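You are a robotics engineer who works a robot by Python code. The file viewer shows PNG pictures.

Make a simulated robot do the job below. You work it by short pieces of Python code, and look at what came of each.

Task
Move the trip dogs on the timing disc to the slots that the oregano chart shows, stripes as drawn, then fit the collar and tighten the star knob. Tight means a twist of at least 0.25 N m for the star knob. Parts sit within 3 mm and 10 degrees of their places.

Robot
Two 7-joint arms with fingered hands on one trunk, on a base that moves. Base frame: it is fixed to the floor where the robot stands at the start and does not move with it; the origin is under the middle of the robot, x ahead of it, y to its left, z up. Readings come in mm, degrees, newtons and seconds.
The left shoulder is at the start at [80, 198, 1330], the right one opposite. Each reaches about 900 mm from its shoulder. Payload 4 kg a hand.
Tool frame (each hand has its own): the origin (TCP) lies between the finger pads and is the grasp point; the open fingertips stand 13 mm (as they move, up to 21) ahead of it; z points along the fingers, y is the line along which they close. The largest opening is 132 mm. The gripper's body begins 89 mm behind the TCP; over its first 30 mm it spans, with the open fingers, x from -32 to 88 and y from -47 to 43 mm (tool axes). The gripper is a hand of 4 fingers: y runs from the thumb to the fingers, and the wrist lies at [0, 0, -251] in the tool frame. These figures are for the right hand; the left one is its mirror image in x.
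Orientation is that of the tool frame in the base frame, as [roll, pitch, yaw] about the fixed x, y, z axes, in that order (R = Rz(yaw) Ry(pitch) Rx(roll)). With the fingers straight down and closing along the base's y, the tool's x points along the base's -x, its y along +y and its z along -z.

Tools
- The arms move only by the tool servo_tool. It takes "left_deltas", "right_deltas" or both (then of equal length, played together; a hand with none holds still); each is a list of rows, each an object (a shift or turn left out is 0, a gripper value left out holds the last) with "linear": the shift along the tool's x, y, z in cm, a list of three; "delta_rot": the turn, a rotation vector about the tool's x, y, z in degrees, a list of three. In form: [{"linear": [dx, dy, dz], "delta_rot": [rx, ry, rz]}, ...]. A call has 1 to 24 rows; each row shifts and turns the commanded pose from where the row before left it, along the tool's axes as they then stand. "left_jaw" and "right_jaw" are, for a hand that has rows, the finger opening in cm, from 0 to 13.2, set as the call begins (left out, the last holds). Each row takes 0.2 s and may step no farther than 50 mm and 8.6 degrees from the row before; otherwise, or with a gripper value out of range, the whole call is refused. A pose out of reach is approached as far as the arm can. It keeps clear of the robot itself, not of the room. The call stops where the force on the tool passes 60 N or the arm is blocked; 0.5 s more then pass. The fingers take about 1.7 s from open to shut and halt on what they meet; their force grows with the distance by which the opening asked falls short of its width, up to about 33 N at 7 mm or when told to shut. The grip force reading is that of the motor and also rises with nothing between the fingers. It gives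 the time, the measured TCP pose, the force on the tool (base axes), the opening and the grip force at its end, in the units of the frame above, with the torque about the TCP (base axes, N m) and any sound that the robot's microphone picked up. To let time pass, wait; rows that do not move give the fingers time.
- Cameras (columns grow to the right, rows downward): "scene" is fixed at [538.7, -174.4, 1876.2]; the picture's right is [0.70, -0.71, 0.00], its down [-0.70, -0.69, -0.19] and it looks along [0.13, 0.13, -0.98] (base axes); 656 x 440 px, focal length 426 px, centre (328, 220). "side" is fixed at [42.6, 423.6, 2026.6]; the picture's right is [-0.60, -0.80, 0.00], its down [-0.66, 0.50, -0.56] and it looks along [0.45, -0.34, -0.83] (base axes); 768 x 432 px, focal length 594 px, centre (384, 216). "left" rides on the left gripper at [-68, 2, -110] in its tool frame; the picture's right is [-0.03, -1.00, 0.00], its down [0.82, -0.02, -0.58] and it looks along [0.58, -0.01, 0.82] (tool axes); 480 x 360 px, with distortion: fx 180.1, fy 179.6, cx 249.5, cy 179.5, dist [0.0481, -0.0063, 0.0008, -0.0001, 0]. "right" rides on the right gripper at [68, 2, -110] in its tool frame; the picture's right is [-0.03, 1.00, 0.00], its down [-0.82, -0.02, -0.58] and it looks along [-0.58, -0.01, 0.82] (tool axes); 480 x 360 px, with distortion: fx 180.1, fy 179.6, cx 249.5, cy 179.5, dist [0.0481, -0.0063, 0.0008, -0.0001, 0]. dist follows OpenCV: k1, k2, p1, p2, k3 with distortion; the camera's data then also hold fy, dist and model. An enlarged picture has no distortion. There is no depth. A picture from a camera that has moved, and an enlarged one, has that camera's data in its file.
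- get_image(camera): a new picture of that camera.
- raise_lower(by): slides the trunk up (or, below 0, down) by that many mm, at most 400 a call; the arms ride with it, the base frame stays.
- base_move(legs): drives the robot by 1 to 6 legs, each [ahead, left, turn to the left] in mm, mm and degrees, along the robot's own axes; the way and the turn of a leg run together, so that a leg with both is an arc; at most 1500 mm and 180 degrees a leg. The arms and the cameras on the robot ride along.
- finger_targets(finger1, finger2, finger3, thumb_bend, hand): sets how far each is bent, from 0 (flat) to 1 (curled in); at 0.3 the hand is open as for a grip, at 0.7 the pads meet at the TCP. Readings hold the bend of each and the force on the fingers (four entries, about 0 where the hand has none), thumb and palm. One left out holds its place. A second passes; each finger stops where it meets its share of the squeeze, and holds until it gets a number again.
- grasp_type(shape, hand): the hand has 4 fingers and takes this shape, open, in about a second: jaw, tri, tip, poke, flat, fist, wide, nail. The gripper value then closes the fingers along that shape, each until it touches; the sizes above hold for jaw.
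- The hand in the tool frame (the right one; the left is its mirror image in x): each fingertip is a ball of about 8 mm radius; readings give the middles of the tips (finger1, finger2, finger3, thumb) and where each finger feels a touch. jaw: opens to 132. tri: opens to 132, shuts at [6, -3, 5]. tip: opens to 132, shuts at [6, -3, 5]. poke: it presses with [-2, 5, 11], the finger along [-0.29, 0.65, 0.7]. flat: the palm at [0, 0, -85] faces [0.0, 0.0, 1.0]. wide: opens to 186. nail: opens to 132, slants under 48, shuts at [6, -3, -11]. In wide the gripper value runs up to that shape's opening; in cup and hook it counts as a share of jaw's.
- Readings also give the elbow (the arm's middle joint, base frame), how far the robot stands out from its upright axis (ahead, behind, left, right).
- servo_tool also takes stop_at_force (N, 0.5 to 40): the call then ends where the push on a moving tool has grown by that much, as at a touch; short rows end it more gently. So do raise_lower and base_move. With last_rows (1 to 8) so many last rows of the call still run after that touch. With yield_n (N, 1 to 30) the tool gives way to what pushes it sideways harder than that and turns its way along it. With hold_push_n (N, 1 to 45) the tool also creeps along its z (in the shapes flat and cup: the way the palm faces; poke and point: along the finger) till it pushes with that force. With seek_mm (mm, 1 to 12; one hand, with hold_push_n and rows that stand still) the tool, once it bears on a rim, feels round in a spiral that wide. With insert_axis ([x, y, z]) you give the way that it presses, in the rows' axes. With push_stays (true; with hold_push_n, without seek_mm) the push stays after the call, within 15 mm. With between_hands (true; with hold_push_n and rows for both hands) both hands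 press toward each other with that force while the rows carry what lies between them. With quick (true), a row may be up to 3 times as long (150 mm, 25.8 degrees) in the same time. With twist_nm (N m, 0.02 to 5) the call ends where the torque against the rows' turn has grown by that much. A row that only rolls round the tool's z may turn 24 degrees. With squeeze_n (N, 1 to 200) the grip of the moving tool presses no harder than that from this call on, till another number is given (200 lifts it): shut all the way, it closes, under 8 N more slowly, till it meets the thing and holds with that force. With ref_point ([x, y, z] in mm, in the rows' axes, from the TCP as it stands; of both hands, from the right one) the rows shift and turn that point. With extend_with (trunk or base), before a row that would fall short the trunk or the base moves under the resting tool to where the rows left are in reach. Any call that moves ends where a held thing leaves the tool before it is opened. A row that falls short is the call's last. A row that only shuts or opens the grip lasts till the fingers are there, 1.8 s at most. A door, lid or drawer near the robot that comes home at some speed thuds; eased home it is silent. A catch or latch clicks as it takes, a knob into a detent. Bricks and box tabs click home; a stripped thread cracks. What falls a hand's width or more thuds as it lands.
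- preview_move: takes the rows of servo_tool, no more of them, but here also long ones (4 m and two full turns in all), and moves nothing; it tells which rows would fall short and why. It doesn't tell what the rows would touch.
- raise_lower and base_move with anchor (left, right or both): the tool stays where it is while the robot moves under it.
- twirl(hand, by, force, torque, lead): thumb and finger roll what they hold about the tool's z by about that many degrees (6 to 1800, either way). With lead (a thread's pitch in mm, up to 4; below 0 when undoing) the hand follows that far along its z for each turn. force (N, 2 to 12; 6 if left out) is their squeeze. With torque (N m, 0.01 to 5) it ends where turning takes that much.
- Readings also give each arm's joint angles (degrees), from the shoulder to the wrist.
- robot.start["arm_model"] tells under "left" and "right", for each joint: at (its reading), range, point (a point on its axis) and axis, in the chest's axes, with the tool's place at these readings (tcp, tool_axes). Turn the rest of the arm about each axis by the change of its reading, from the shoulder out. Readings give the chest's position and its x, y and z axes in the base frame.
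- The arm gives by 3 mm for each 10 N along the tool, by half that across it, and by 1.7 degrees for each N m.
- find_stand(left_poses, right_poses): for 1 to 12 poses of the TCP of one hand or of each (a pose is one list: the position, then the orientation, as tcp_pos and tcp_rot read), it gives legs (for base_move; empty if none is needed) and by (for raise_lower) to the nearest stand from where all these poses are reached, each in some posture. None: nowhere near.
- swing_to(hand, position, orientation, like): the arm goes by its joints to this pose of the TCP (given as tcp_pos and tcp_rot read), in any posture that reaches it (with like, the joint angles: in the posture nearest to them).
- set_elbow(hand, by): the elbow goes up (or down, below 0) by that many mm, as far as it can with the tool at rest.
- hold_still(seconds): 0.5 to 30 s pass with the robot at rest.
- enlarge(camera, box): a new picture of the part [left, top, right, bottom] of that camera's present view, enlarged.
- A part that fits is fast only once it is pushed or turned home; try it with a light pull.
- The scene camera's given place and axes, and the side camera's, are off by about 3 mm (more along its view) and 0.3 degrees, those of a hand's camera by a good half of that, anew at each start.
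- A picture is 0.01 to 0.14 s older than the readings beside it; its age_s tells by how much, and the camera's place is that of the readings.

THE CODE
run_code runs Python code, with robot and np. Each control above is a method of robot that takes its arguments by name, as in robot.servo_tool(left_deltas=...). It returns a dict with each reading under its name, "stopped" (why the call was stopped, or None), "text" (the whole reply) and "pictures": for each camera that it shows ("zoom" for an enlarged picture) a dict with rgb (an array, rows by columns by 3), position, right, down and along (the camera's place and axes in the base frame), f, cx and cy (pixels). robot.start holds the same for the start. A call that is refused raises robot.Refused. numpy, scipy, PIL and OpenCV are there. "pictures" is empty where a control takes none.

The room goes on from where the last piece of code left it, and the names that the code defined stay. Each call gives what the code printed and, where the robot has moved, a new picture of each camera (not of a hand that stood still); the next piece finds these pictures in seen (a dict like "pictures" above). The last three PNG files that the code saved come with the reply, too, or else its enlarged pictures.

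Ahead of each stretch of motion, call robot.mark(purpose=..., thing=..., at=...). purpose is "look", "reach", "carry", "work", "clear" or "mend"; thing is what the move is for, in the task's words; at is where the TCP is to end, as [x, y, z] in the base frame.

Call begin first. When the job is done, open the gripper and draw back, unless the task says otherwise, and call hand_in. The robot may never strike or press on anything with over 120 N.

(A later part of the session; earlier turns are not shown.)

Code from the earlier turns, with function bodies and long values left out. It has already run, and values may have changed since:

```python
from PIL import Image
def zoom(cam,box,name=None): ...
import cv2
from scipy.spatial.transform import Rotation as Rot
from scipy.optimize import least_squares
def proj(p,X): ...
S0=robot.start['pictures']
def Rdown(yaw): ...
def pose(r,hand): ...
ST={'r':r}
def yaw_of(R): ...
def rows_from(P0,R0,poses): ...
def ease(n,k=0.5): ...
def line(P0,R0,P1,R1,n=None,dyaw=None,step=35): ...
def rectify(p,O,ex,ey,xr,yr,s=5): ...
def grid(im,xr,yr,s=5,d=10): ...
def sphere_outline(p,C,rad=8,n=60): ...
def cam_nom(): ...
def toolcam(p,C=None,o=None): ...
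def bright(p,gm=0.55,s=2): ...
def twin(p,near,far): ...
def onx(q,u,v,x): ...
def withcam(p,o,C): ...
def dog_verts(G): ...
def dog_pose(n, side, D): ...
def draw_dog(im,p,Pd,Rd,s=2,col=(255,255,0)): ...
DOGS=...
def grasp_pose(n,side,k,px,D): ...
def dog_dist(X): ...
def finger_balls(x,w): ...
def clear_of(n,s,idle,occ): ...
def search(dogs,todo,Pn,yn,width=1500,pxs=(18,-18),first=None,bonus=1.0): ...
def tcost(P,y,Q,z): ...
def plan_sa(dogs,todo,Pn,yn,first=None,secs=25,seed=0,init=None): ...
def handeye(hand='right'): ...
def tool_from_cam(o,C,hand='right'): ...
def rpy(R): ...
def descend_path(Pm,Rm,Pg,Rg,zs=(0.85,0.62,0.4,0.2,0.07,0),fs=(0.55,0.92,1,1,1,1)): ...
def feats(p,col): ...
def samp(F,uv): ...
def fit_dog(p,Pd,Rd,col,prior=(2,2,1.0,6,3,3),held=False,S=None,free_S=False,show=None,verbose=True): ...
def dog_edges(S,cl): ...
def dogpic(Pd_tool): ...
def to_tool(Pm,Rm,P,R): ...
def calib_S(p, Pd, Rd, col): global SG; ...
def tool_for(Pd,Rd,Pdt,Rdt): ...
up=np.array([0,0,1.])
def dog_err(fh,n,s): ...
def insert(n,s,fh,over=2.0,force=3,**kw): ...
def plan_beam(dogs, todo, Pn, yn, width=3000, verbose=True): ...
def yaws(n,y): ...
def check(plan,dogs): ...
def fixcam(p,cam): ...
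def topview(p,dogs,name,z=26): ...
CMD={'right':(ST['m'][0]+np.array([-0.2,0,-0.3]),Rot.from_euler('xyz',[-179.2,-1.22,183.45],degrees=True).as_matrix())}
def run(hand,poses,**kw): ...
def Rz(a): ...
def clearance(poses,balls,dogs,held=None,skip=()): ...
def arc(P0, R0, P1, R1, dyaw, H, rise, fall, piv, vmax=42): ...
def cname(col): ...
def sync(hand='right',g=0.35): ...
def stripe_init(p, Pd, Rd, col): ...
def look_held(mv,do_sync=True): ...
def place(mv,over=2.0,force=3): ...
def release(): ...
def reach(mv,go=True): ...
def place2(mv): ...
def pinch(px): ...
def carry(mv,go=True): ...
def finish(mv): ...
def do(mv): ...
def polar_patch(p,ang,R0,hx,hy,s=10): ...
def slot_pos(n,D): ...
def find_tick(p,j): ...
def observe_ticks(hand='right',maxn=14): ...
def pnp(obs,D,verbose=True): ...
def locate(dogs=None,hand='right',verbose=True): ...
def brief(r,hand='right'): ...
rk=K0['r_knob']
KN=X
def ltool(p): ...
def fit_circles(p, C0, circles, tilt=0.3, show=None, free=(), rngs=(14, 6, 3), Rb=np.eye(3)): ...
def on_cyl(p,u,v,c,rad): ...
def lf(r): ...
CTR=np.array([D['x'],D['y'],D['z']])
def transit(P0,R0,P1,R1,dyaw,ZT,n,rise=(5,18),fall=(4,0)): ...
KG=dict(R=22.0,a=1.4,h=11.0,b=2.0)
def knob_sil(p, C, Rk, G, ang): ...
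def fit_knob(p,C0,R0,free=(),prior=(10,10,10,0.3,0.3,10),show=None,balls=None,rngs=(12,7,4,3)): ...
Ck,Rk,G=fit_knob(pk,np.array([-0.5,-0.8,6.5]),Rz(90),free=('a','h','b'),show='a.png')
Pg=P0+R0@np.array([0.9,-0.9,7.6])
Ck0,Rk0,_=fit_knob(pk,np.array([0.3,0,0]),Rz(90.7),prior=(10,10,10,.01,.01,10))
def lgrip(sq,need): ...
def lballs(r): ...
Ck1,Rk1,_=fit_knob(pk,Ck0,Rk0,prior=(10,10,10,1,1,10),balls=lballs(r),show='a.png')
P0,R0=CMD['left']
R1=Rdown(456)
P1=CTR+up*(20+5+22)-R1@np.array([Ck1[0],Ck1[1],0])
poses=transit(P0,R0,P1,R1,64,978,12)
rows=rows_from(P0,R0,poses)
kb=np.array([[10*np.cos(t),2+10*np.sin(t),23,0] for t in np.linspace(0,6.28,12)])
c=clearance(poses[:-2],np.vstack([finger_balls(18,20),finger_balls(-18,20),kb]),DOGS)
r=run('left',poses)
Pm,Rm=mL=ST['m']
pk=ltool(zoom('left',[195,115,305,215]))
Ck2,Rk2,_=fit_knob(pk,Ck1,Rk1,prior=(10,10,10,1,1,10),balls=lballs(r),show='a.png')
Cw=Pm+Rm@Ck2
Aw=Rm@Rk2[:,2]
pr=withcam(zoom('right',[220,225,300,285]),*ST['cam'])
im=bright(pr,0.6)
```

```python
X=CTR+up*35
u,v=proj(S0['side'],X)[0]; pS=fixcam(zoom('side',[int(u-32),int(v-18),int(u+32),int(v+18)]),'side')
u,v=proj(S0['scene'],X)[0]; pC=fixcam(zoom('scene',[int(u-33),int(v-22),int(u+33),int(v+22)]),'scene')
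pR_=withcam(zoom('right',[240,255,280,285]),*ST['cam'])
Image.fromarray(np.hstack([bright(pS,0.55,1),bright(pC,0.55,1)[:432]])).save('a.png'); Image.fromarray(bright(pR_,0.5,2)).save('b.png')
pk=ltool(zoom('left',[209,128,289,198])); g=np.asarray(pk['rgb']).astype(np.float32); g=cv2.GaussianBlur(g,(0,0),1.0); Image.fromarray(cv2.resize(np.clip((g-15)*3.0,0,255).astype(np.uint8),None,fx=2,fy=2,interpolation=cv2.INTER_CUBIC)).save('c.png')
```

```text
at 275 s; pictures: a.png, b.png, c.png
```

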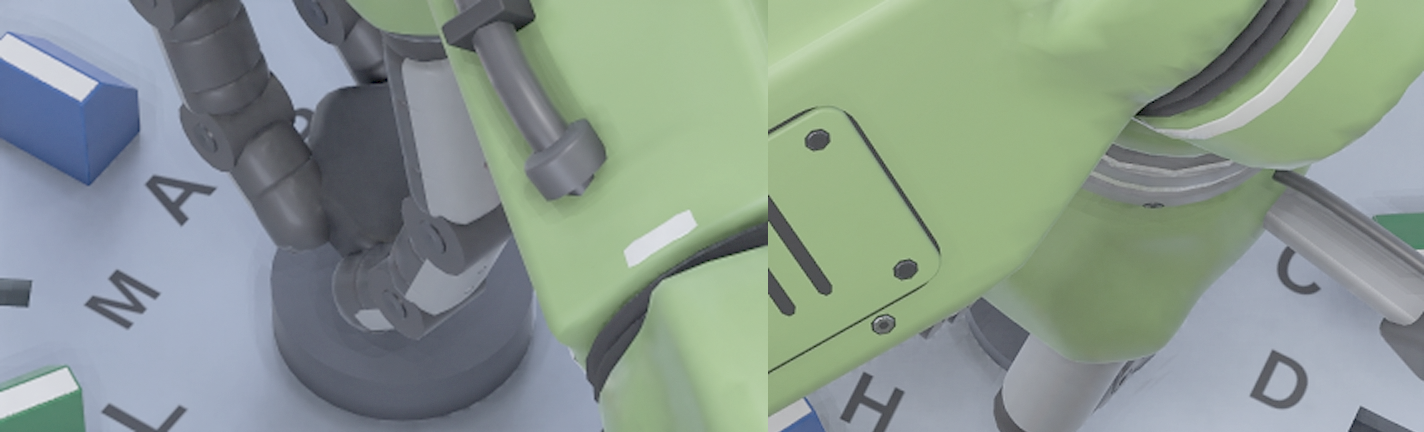

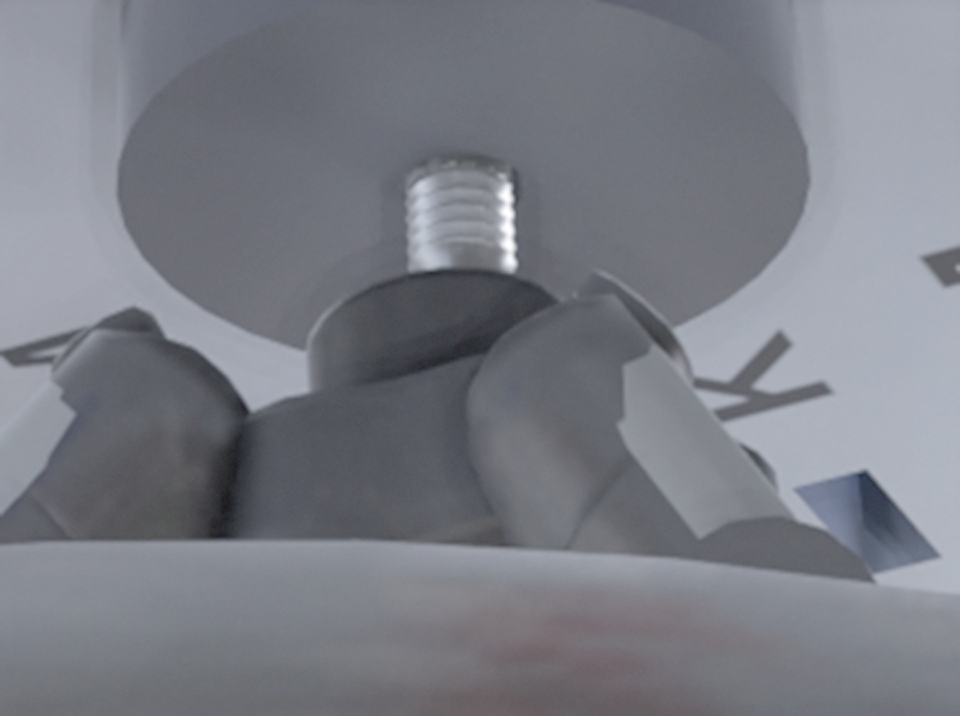

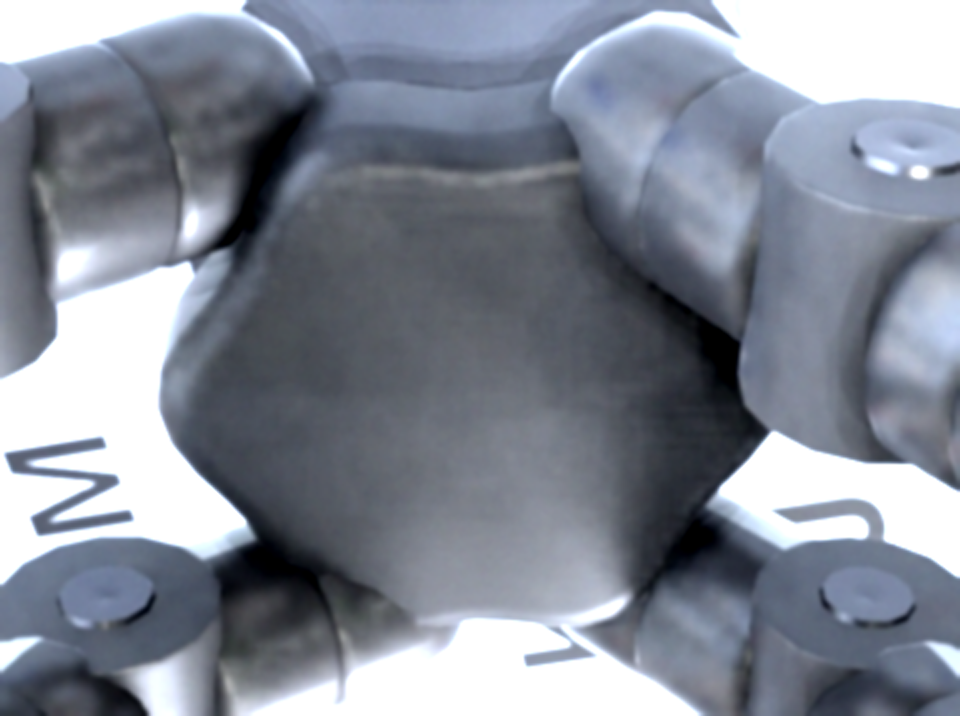

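```python
# hub size from the earlier side view of the standing knob
Rw0=Rdown(2)
Cs,Rs_,_=fit_knob(rk,KN.copy(),Rw0,prior=(1.5,1.5,1.5,.01,.01,5))
hubpts=np.array([(935-760+100,228),(975-760+100,200),(1020-760+100,183),(1055-760+100,179),(1080-760+100,188)])/2
def circ_res(p,C,R,rad,dep,pts):
    t=np.linspace(0,2*np.pi,720); uv=proj(p,C+np.stack([rad*np.cos(t),rad*np.sin(t),0*t+dep],1)@R.T); c=proj(p,C+R[:,2]*dep)[0]
    out=[]
    for q_ in pts:
        d=np.linalg.norm(uv-q_,axis=1); i=d.argmin(); tg=uv[(i+1)%720]-uv[i-1]; n=np.array([tg[1],-tg[0]]); n/=np.linalg.norm(n); n*=np.sign(n@(uv[i]-c)); out.append(n@(q_-uv[i]))
    return np.array(out)
for rad in (9,10,11,12):
    s=least_squares(lambda x:circ_res(rk,Cs,Rs_,rad,x[0],hubpts),[22]); print(rad,s.x.round(2),s.fun.round(1))
def sil_res(p,C,R,pts):
    uv,n=knob_sil(p,C,R,KG,np.arange(0,360,0.75)); out=[]
    for q_ in pts:
        i=np.linalg.norm(uv-q_,axis=1).argmin(); out.append(n[i]@(q_-uv[i]))
    return np.array(out)
pkw=withcam(pk,mL[0]+mL[1]@handeye('left')[0],(mL[1]@handeye('left')[1].T).T)
ptsL=(np.array([(370,80),(420,83),(470,90),(520,86),(175,330),(161,390),(175,440),(215,492),(245,522),(765,432),(722,480),(470,619),(520,620),(560,624)])-0.5)/2
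ptsRh=(np.array([(308,350),(325,314),(360,290),(410,274),(460,269),(510,275),(548,292)])-0.5)/2
ptsRk=(np.array([(255,410),(300,394),(360,384),(420,370),(480,353)])-0.5)/2
ptsS=np.array([(312,118),(322,98),(345,86),(378,83),(307,135)],float)
C0=mL[0]+mL[1]@Ck1; R0w=mL[1]@Rk1
def mod(x): return C0+x[:3],Rot.from_rotvec(np.radians([x[3],x[4],0])).as_matrix()@R0w@Rz(x[5])
def f(x):
    C,R=mod(x)
    return np.concatenate([sil_res(pkw,C,R,ptsL)/1.0,circ_res(pR_,C,R,x[6],x[7],ptsRh)/1.0,sil_res(pR_,C,R,ptsRk)/2.0,sil_res(pS,C,R,ptsS)/3.0,x[:3]/3,x[3:6]/5,[(x[6]-11)/1,(x[7]-22)/1.0]])
s=least_squares(f,[0,0,0,0,0,0,11,22],loss='soft_l1',diff_step=1e-3,x_scale=1.0,jac='3-point'); C,R=mod(s.x)
print(s.x.round(2),s.fun.round(1)); print('sd',np.sqrt(np.diag(np.linalg.inv(s.jac.T@s.jac))).round(2))
print('top',(C-CTR).round(2),'axis',R[:,2].round(3),'tilt deg',np.degrees(np.arccos(-R[2,2])).round(1),'foot',(C+s.x[7]*R[:,2]-CTR).round(2),'in tool',(mL[1].T@(C-mL[0])).round(2))
ims=[]
for p in (pkw,pR_):
    im=bright(p,0.5,2)
    for u,v in knob_sil(p,C,R,KG,np.arange(0,360,2.))[0]: cv2.circle(im,(int(u*2+1),int(v*2+1)),1,(255,255,0),-1)
    t=np.linspace(0,6.28,60)
    for u,v in proj(p,C+np.stack([s.x[6]*np.cos(t),s.x[6]*np.sin(t),0*t+s.x[7]],1)@R.T): cv2.circle(im,(int(u*2+1),int(v*2+1)),1,(0,255,255),-1)
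    for z in (12,20):
        for u,v in proj(p,CTR+np.stack([4*np.cos(t),4*np.sin(t),0*t+z],1)): cv2.circle(im,(int(u*2+1),int(v*2+1)),1,(255,0,255),-1)
    ims.append(im[:,100:860])
Image.fromarray(np.hstack(ims)).save('a.png')
```

```text
knob fit: top [563.49 266.67 866.37] rot [0.   0.   0.75] {} n 100 median px 0.51
9 [25.04] [-1.3 -1.   0.9  3.6  5.3]
10 [24.21] [-1.1 -0.6  0.5  1.7  0.9]
11 [23.28] [-0.4  0.2  0.7  0.7 -2.1]
12 [22.35] [ 0.4  1.   1.   0.1 -4. ]
[-1.14 -0.17 -0.31 -0.77 -3.11  0.34  9.5  23.44] [ 0.3  1.3  0.2 -0.9 -3.2  0.1 -2.2  0.5  1.1 -2.9 -1.8  0.5 -0.1  0.5
 -0.4  0.1  0.2 -0.1 -0.1  0.   0.2 -1.  -0.4  0.   0.1 -0.3  0.3 -0.1
 -0.1  0.1  0.8 -0.4 -0.1 -0.1 -0.2 -0.6  0.1 -1.5  1.4]
sd [0.14 0.18 0.21 0.49 0.7  0.83 0.21 0.2 ]
top [-0.21 -1.99 47.83] axis [ 0.077 -0.008 -0.997] tilt deg 4.4 foot [ 1.58 -2.19 24.46] in tool [-0.56  0.8  -0.76]
at 275 s; pictures: a.png
```

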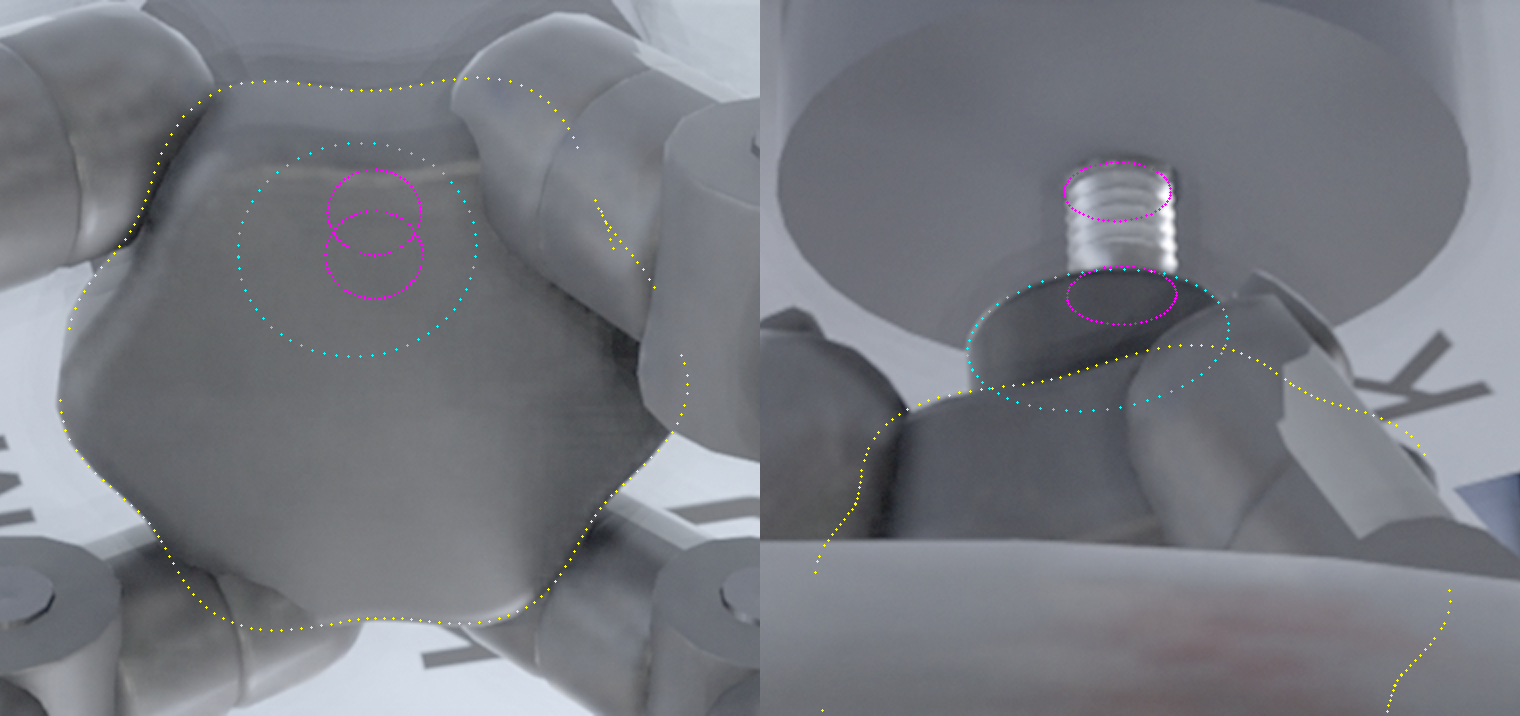

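```python
HUBL=23.6
Pc,Rc=CMD['left']; A=R[:,2]; foot=C+HUBL*A
ax=np.cross(A,[0,0,-1]); Rf=Rot.from_rotvec(ax/np.linalg.norm(ax)*np.arcsin(np.linalg.norm(ax))*0.92).as_matrix()
off=Pc-mL[0]                      # commanded minus measured
tgt=CTR+up*21.8
Pn_=tgt+Rf@(mL[0]-foot)+off; Rn_=Rf@Rc
KT=(mL[1].T@(C-mL[0]),mL[1].T@R)  # knob in the tool frame
poses=line(Pc,Rc,Pn_,Rn_,n=3,dyaw=0)
print(robot.preview_move(left_deltas=rows_from(Pc,Rc,poses))['text'][:40])
robot.mark(purpose='carry',thing='star knob onto the stud',at=Pn_.round().tolist())
r=run('left',poses); lf(r); print(r['left_joint angles'])
def knob_look(KT,hub=(9.7,HUBL)):
    global mL,pkw,pR_
    locate(hand='left',verbose=False); mL=ST['m']; camL_=ST['cam']
    pkw=withcam(zoom('left',[209,128,289,198]),*camL_)
    pR_=withcam(zoom('right',[240,252,280,282]),*CAMR)
    C=mL[0]+mL[1]@KT[0]; R=mL[1]@KT[1]; show_knob(C,R,hub); return C,R
def show_knob(C,R,hub=(9.7,HUBL)):
    ims=[]
    for p in (pkw,pR_):
        im=bright(p,0.5,2); t=np.linspace(0,6.28,40)
        for u,v in knob_sil(p,C,R,KG,np.arange(0,360,4.))[0]: cv2.circle(im,(int(u*2+1),int(v*2+1)),1,(255,255,0),-1)
        if p is pR_:
            for u,v in proj(p,C+np.stack([hub[0]*np.cos(t),hub[0]*np.sin(t),0*t+hub[1]],1)@R.T): cv2.circle(im,(int(u*2+1),int(v*2+1)),1,(0,255,255),-1)
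            for u,v in proj(p,CTR+np.stack([4*np.cos(t),4*np.sin(t),0*t+12],1)): cv2.circle(im,(int(u*2+1),int(v*2+1)),1,(255,0,255),-1)
        ims.append(im[:,100:860])
    Image.fromarray(np.hstack(ims)).save('a.png')
    print('   top',(C-CTR).round(2),'axis',R[:,2].round(3),'foot',(C+hub[1]*R[:,2]-CTR).round(2),'tcp',(mL[0]-CTR).round(2))
locate(verbose=False); CAMR=ST['cam']
C,R=knob_look(KT)
```

```text
every row is in reach
left fingertips at
   t 276.3 stop - pos [749.8, -75.7, 955.1] F [-0.1, -0.5, 0.1] w 13.5
{'left_ft_torque': [-0.04, 0.03, 0.0], 'left_grasp_force': 10.0, 'left_finger forces': [16.8, 10.3, 16.6, 0.0, 8.0, 0.0], 'left_fingertips': [[-18.5, 19.5, 4.8], [18.6, 7.8, 3.1], [18.4, -11.4, 7.2], [-18.8, -11.3, 2.7]], 'left_touch': [[-13.6, 17.1, 4.6], [17.4, 6.4, 2.9], [13.8, -9.5, 7.1], [-17.7, -10.0, 2.7]]}
[-35.1, 46.2, -6.5, 61.7, 131.6, 133.3, 153.9]
   top [-0.75  1.19 45.12] axis [ 0.004  0.001 -1.   ] foot [-0.66  1.21 21.52] tcp [-1.66  1.66 44.43]
at 276 s; pictures: scene, left, side, a.png
```

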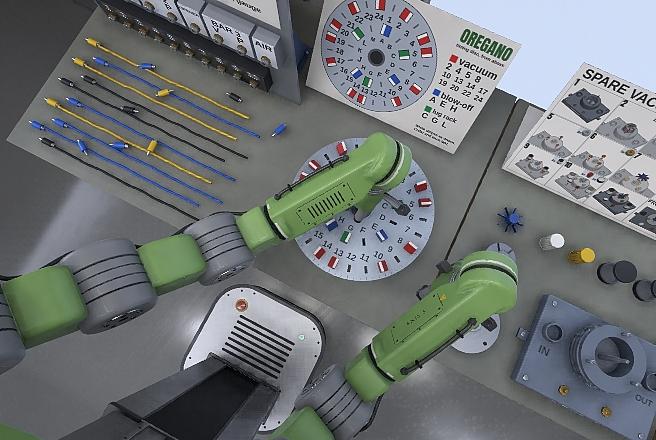

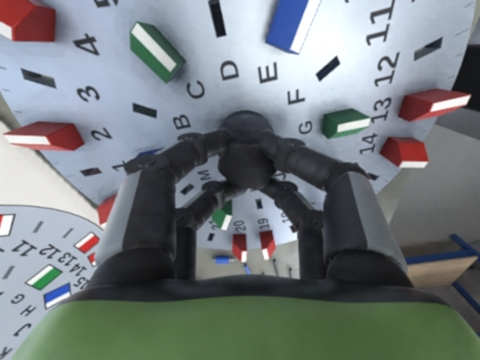

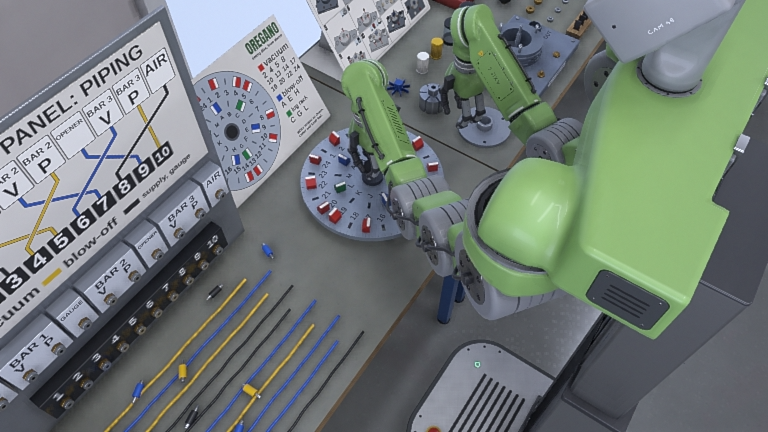

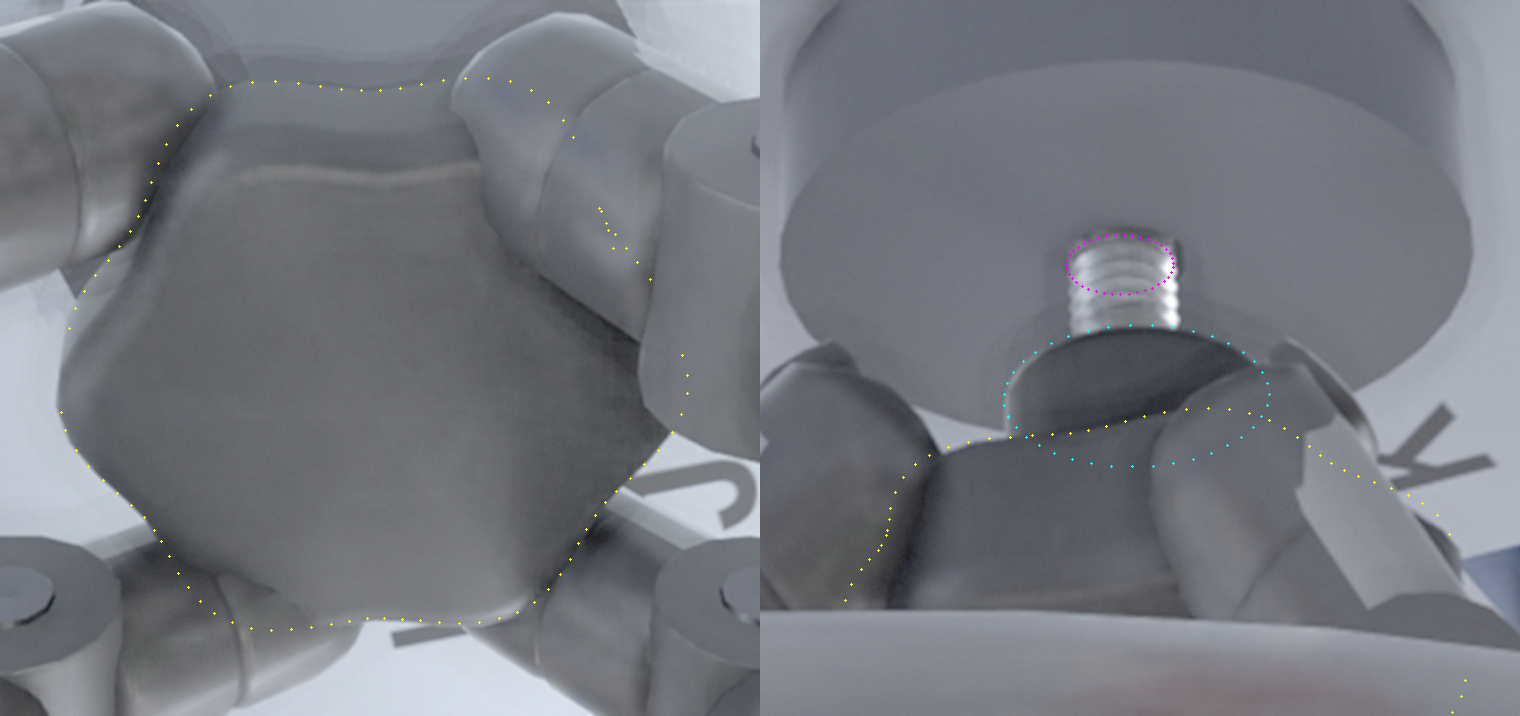

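```python
Pc,Rc=CMD['left']; foot=C+HUBL*R[:,2]-CTR; sh=-np.array([foot[0],foot[1],0])
r=run('left',[(Pc+sh-up*z,Rc) for z in (0.2,2,4,6,8)],stop_at_force=3); lf(r); print(r['stopped'])
z0=mL[0][2]
C,R=knob_look(KT)
if r['stopped']: CMD['left']=(Pc+sh-up*(z0-mL[0][2]),Rc)
```

```text
t 278.1 stop stopped in row 5 (left hand): the force on the tool changed  pos [750.7, -77.6, 950.6] F [-1.4, 2.0, 0.4] w 13.0
{'left_ft_torque': [-0.07, 0.0, -0.04], 'left_grasp_force': 11.4, 'left_finger forces': [18.5, 11.6, 19.0, 0.0, 9.0, 0.1], 'left_fingertips': [[-18.5, 19.5, 4.8], [18.6, 7.8, 3.1], [18.4, -11.4, 7.2], [-18.8, -11.3, 2.7]], 'left_touch': [[-14.3, 16.6, 5.2], [17.4, 7.2, 3.4], [14.3, -9.4, 7.1], [-17.0, -9.8, 3.2]]}
stopped in row 5 (left hand): the force on the tool changed by as much as was asked; the commanded pose now lies on the row's line, as far along as the tool got
   top [ 0.13 -0.15 40.39] axis [ 0.006 -0.002 -1.   ] foot [ 0.28 -0.19 16.79] tcp [-0.77  0.33 39.69]
at 278 s; pictures: scene, left, side, a.png
```

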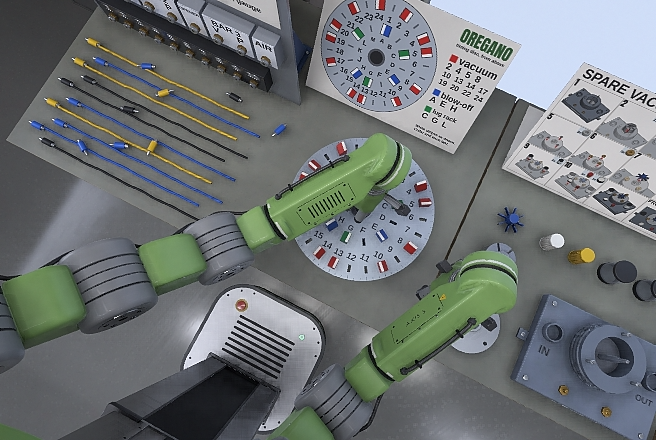

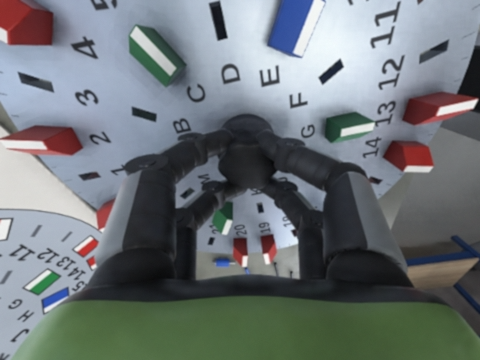

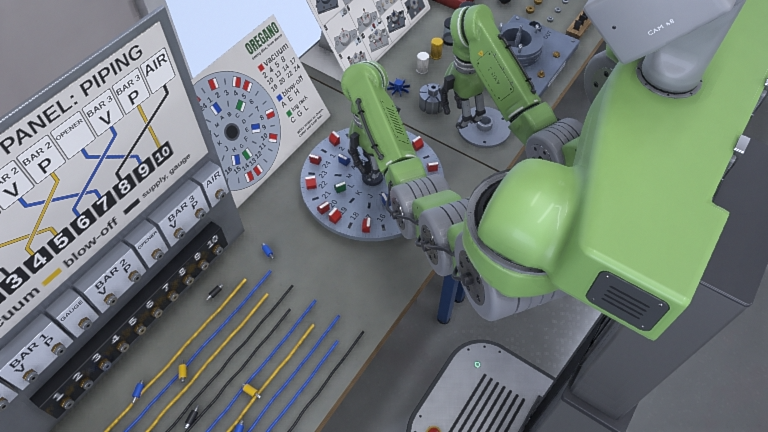

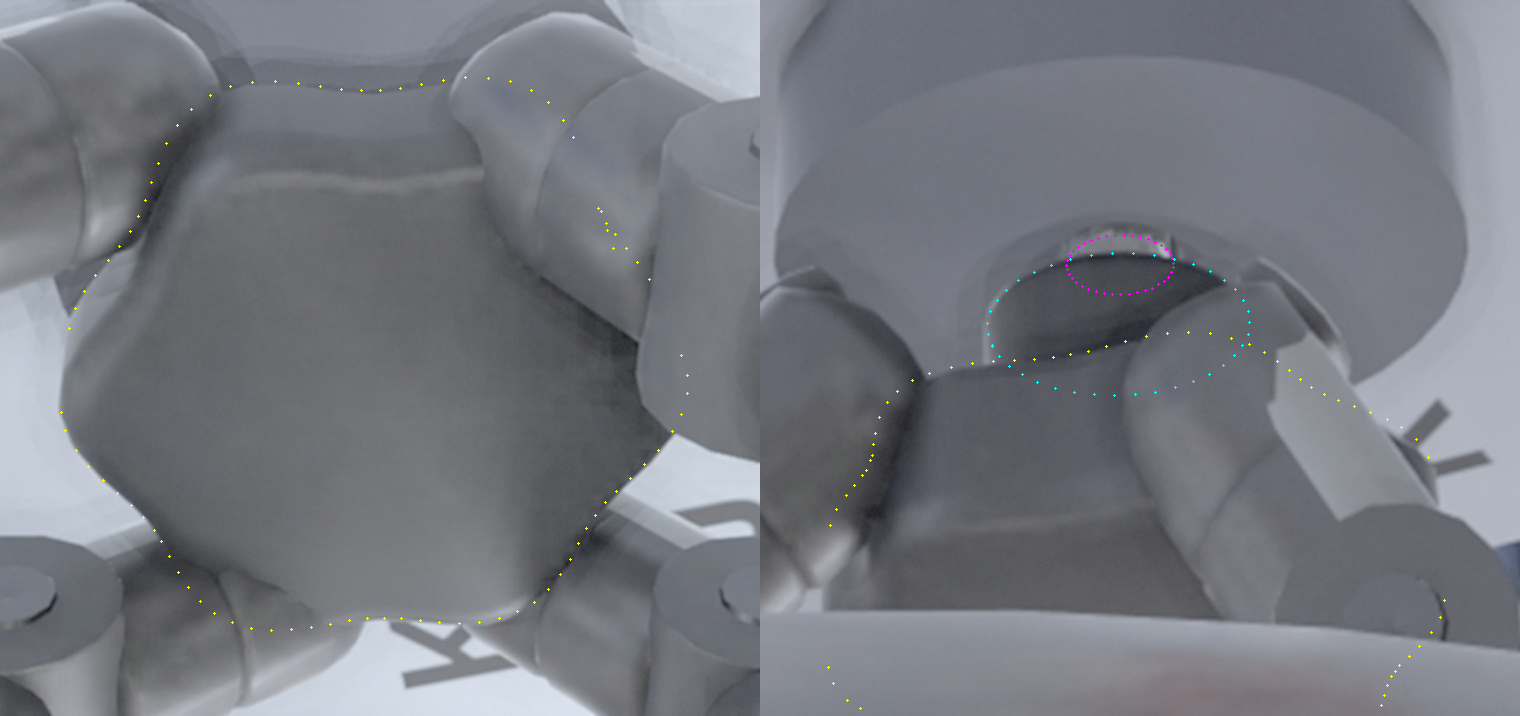

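```python
def turn_poses(total,n,Pc,Rc,piv):
    return [(piv+Rz(-total*(i+1)/n)@(Pc-piv),Rz(-total*(i+1)/n)@Rc) for i in range(n)]
Pc,Rc=CMD['left']; piv=CTR+(Pc-mL[0])*[1,1,0]; print((Pc-mL[0]).round(2))
poses=turn_poses(200,24,Pc,Rc,piv)
print(robot.preview_move(left_deltas=rows_from(Pc,Rc,poses))['text'][:40])
robot.mark(purpose='work',thing='star knob: screw it onto the stud',at=poses[-1][0].round().tolist())
r=run('left',poses,hold_push_n=4,twist_nm=0.22); lf(r); print(r['stopped'],r['left_joint angles'],r['left_tcp_rot'])
print([l for l in r['text'].split('\n') if not l.startswith(('left_','right_'))])
C,R=knob_look(KT)
```

```text
[-0.54  0.78  0.21]
every row is in reach
left fingertips at
   t 283.2 stop - pos [753.1, -79.8, 950.2] F [-0.6, -0.9, 3.4] w 12.4
{'left_ft_torque': [0.03, 0.0, 0.05], 'left_grasp_force': 14.3, 'left_finger forces': [20.7, 15.7, 20.0, 0.0, 13.0, 0.1], 'left_fingertips': [[-18.5, 19.5, 4.8], [17.8, 9.1, 1.5], [18.4, -11.4, 7.2], [-19.0, -9.7, 3.4]], 'left_touch': [[-13.0, 15.9, 4.8], [17.3, 6.6, 1.6], [14.1, -9.2, 7.4], [-17.1, -10.3, 3.0]]}
None [-35.5, 32.2, 8.6, 63.6, 136.7, 125.0, -40.1] [-176.1, -0.8, -103.9]
['t: 283.2', "left joints allow a turn about the tool's z of: [130.0, -210.0]", 'trunk travel left (down, up): [-816.0, 24.0]', 'robot x, y, heading: [211.8, -126.4, 18.0]', 'stands out: [588.0, 275.0, 291.0, 436.0]', 'chest position: [215.4, -126.7, 1406.9]', 'chest axes: [[0.9505, 0.3108, -0.0017], [-0.3108, 0.9505, 0.0013], [0.002, -0.0007, 1.0]]']
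   top [ 0.09  0.   39.25] axis [-0.006  0.003 -1.   ] foot [-0.07  0.07 15.65] tcp [ 0.78 -0.75 38.55]
at 283 s; pictures: scene, left, side, a.png
```

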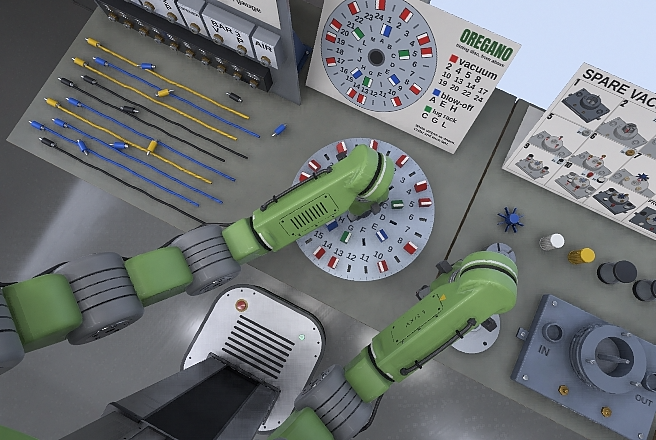

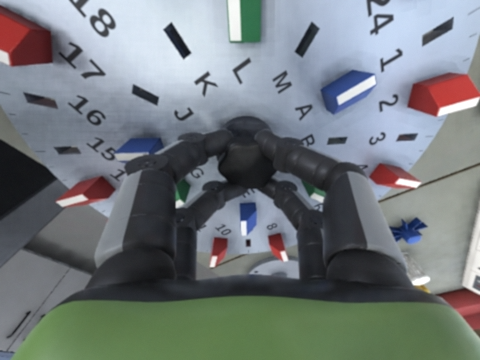

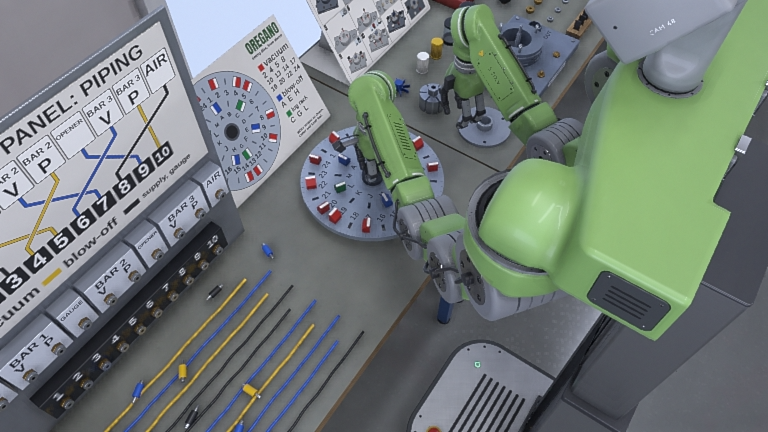

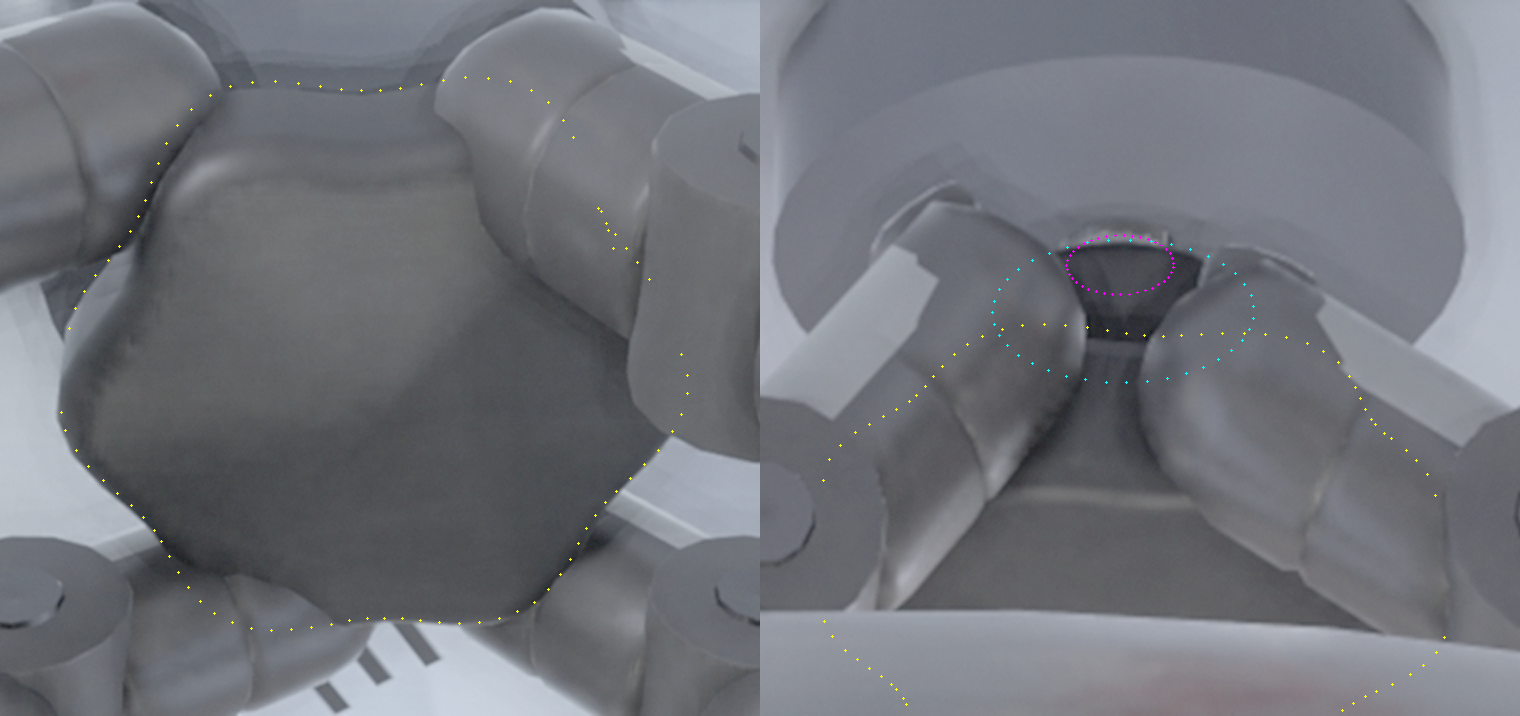

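```python
Pc,Rc=CMD['left']; Pc=np.array([Pc[0],Pc[1],mL[0][2]-0.9]); CMD['left']=(Pc,Rc); print((Pc-mL[0]).round(2))
poses=turn_poses(122,15,Pc,Rc,piv)
print(robot.preview_move(left_deltas=rows_from(Pc,Rc,poses))['text'][:40])
r=run('left',poses,hold_push_n=3,twist_nm=0.22); lf(r); print(r['stopped'],r['left_joint angles'],r['left_tcp_rot'])
C,R=knob_look(KT); print((CMD['left'][0]-mL[0]).round(2),rpy(mL[1]),rpy(CMD['left'][1]))
```

```text
[-0.7   0.96 -0.9 ]
every row is in reach
left fingertips at
   t 286.6 stop - pos [749.9, -78.8, 950.7] F [-2.9, 0.5, 2.6] w 12.4
{'left_ft_torque': [-0.01, -0.04, -0.02], 'left_grasp_force': 13.9, 'left_finger forces': [20.0, 15.7, 20.9, 0.0, 13.4, 0.1], 'left_fingertips': [[-18.5, 19.5, 4.8], [18.1, 7.7, 2.3], [18.4, -11.4, 7.2], [-20.1, -9.3, 2.9]], 'left_touch': [[-14.0, 15.6, 5.2], [16.8, 6.9, 1.7], [15.4, -8.7, 7.4], [-16.7, -10.2, 2.9]]}
None [-34.2, 34.7, 17.4, 46.2, 138.9, 125.6, -163.6] [-176.0, -0.9, 133.9]
   top [ 0.05  0.03 38.82] axis [ 0.006  0.004 -1.   ] foot [ 0.18  0.11 15.22] tcp [-0.95 -0.16 38.12]
[-0.4   0.72 -0.47] [-175.96   -0.76  134.2 ] [-176.03   -0.86  133.97]
at 287 s; pictures: scene, left, side, a.png
```

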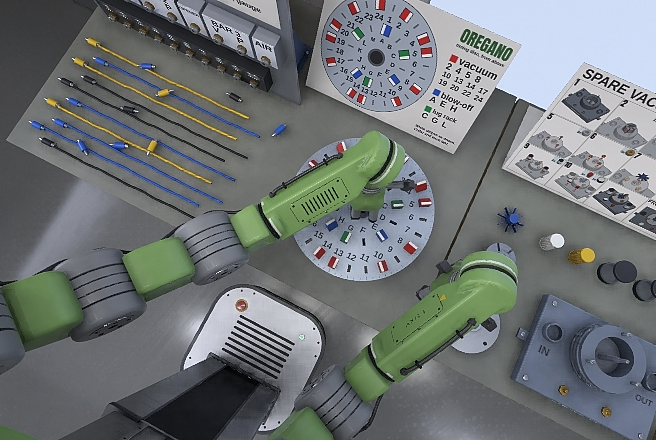

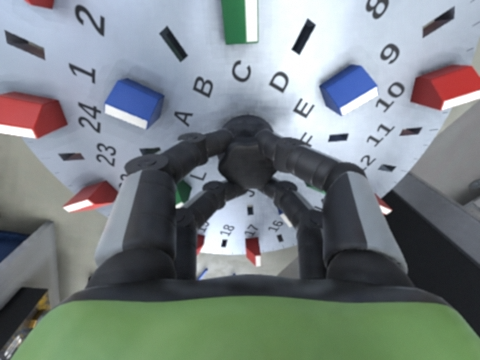

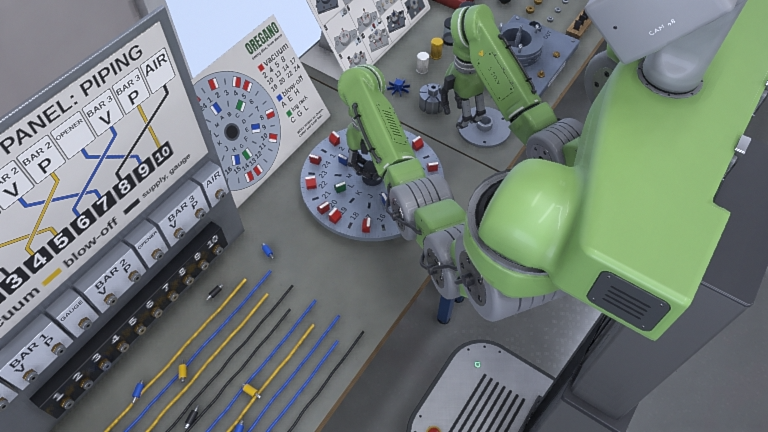

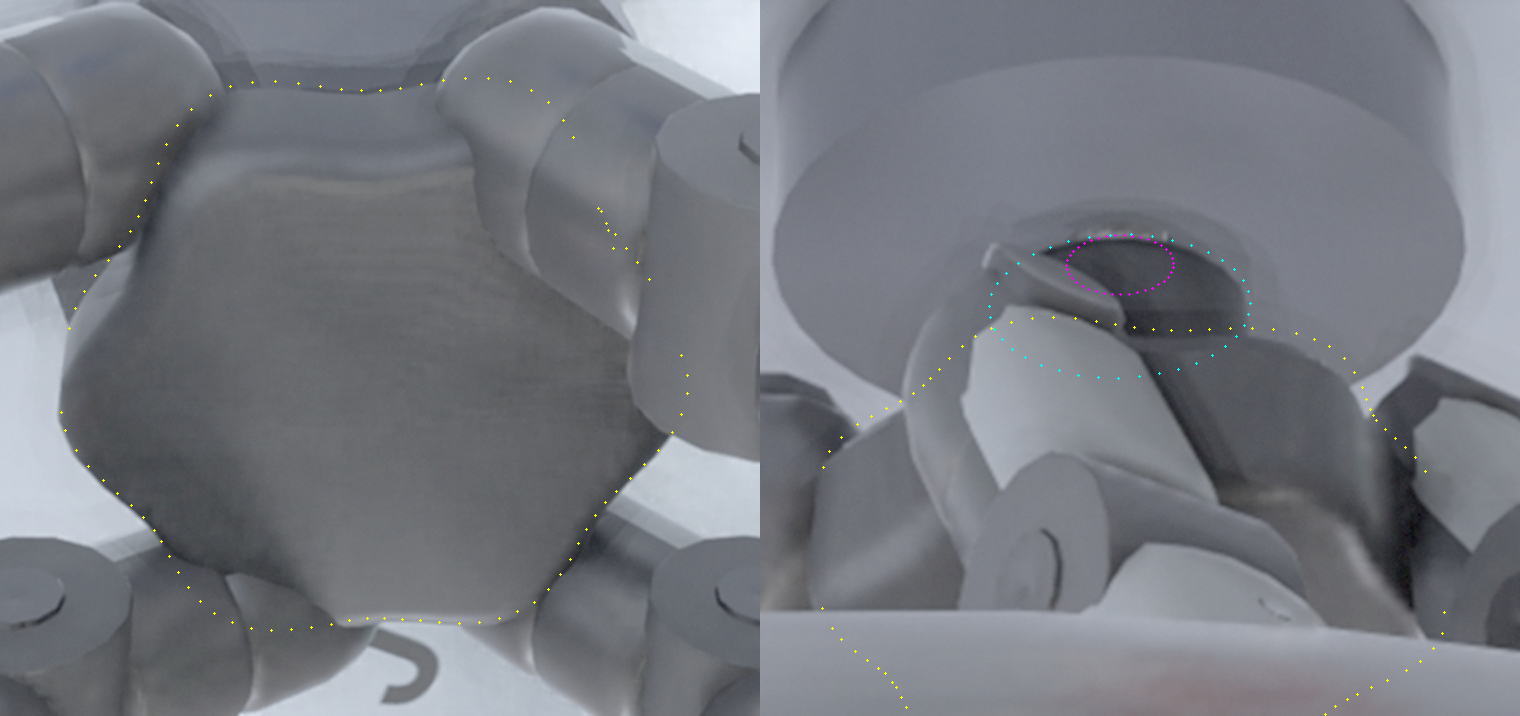

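```python
def roll(total,step=23.5,soft=True,**kw):
    # pure rolls about the tool's z; total > 0 is clockwise seen from above
    n=int(np.ceil(abs(total)/step))+(1 if soft else 0); w=np.ones(n)
    if soft: w[0]=w[-1]=0.5
    rows=[{'delta_rot':[0,0,round(float(total*x/w.sum()),3)]} for x in w]
    return rows
def apply_rows(hand,rows):
    P,R=CMD[hand]
    for x in rows:
        P=P+R@np.array(x.get('linear',[0,0,0]))*10; R=R@Rot.from_rotvec(np.radians(x.get('delta_rot',[0,0,0]))).as_matrix()
    CMD[hand]=(P,R)
Pc,Rc=CMD['left']; Pc=np.array([Pc[0],Pc[1],mL[0][2]-0.7]); CMD['left']=(Pc,Rc)
Pl_=CTR+np.array([-0.4,0.6,38.2]); Rl_=Rdown(134+6.5)
rows=rows_from(Pc,Rc,[(Pl_,Rl_)])+roll(-317.5)
print(np.linalg.norm(rows[0]['delta_rot']),len(rows),robot.preview_move(left_deltas=rows)['text'][:40])
robot.mark(purpose='work',thing='star knob: new grip for the next turn',at=Pl_.round().tolist())
r=robot.servo_tool(left_deltas=[{}],left_jaw=4.6); brief(r,'left')
r=robot.servo_tool(left_deltas=rows); ST['r']=r; apply_rows('left',rows); brief(r,'left'); print(r['left_joint angles'],r['left_tcp_rot'])
locate(hand='left'); mL=ST['m']; print('tcp',(mL[0]-CTR).round(2),rpy(mL[1]),(CMD['left'][0]-mL[0]).round(2))
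pkw=withcam(zoom('left',[205,122,295,198]),*ST['cam']); pR_=withcam(zoom('right',[240,252,280,282]),*CAMR)
C=CTR+up*39.2; R=Rdown(yaw_of(R)); show_knob(C,R)
```

```text
7.66453603683876 16 every row is in reach
left fingertips at
   t 287.9 stop - pos [751.3, -77.6, 948.4] F [-0.2, 0.2, -0.1] w 46.2
   t 291.6 stop - pos [751.6, -78.7, 950.4] F [0.2, 0.3, -0.1] w 46.0
[-35.6, 39.5, -0.4, 64.0, 133.8, 129.0, 159.4] [179.8, 0.2, 98.2]
   pnp 3 12 18 21 B D F K | corr [ 1.  -1.   0.7] sd [0.12 0.09 0.06] res 0.8
tcp [-0.37 -0.65 38.4 ] [179.98   0.19  98.23] [-0.03  1.25 -0.2 ]
   top [ 0.   0.  39.2] axis [ 0. -0. -1.] foot [ 0.   0.  15.6] tcp [-0.37 -0.65 38.4 ]
at 292 s; pictures: scene, left, side, a.png
```

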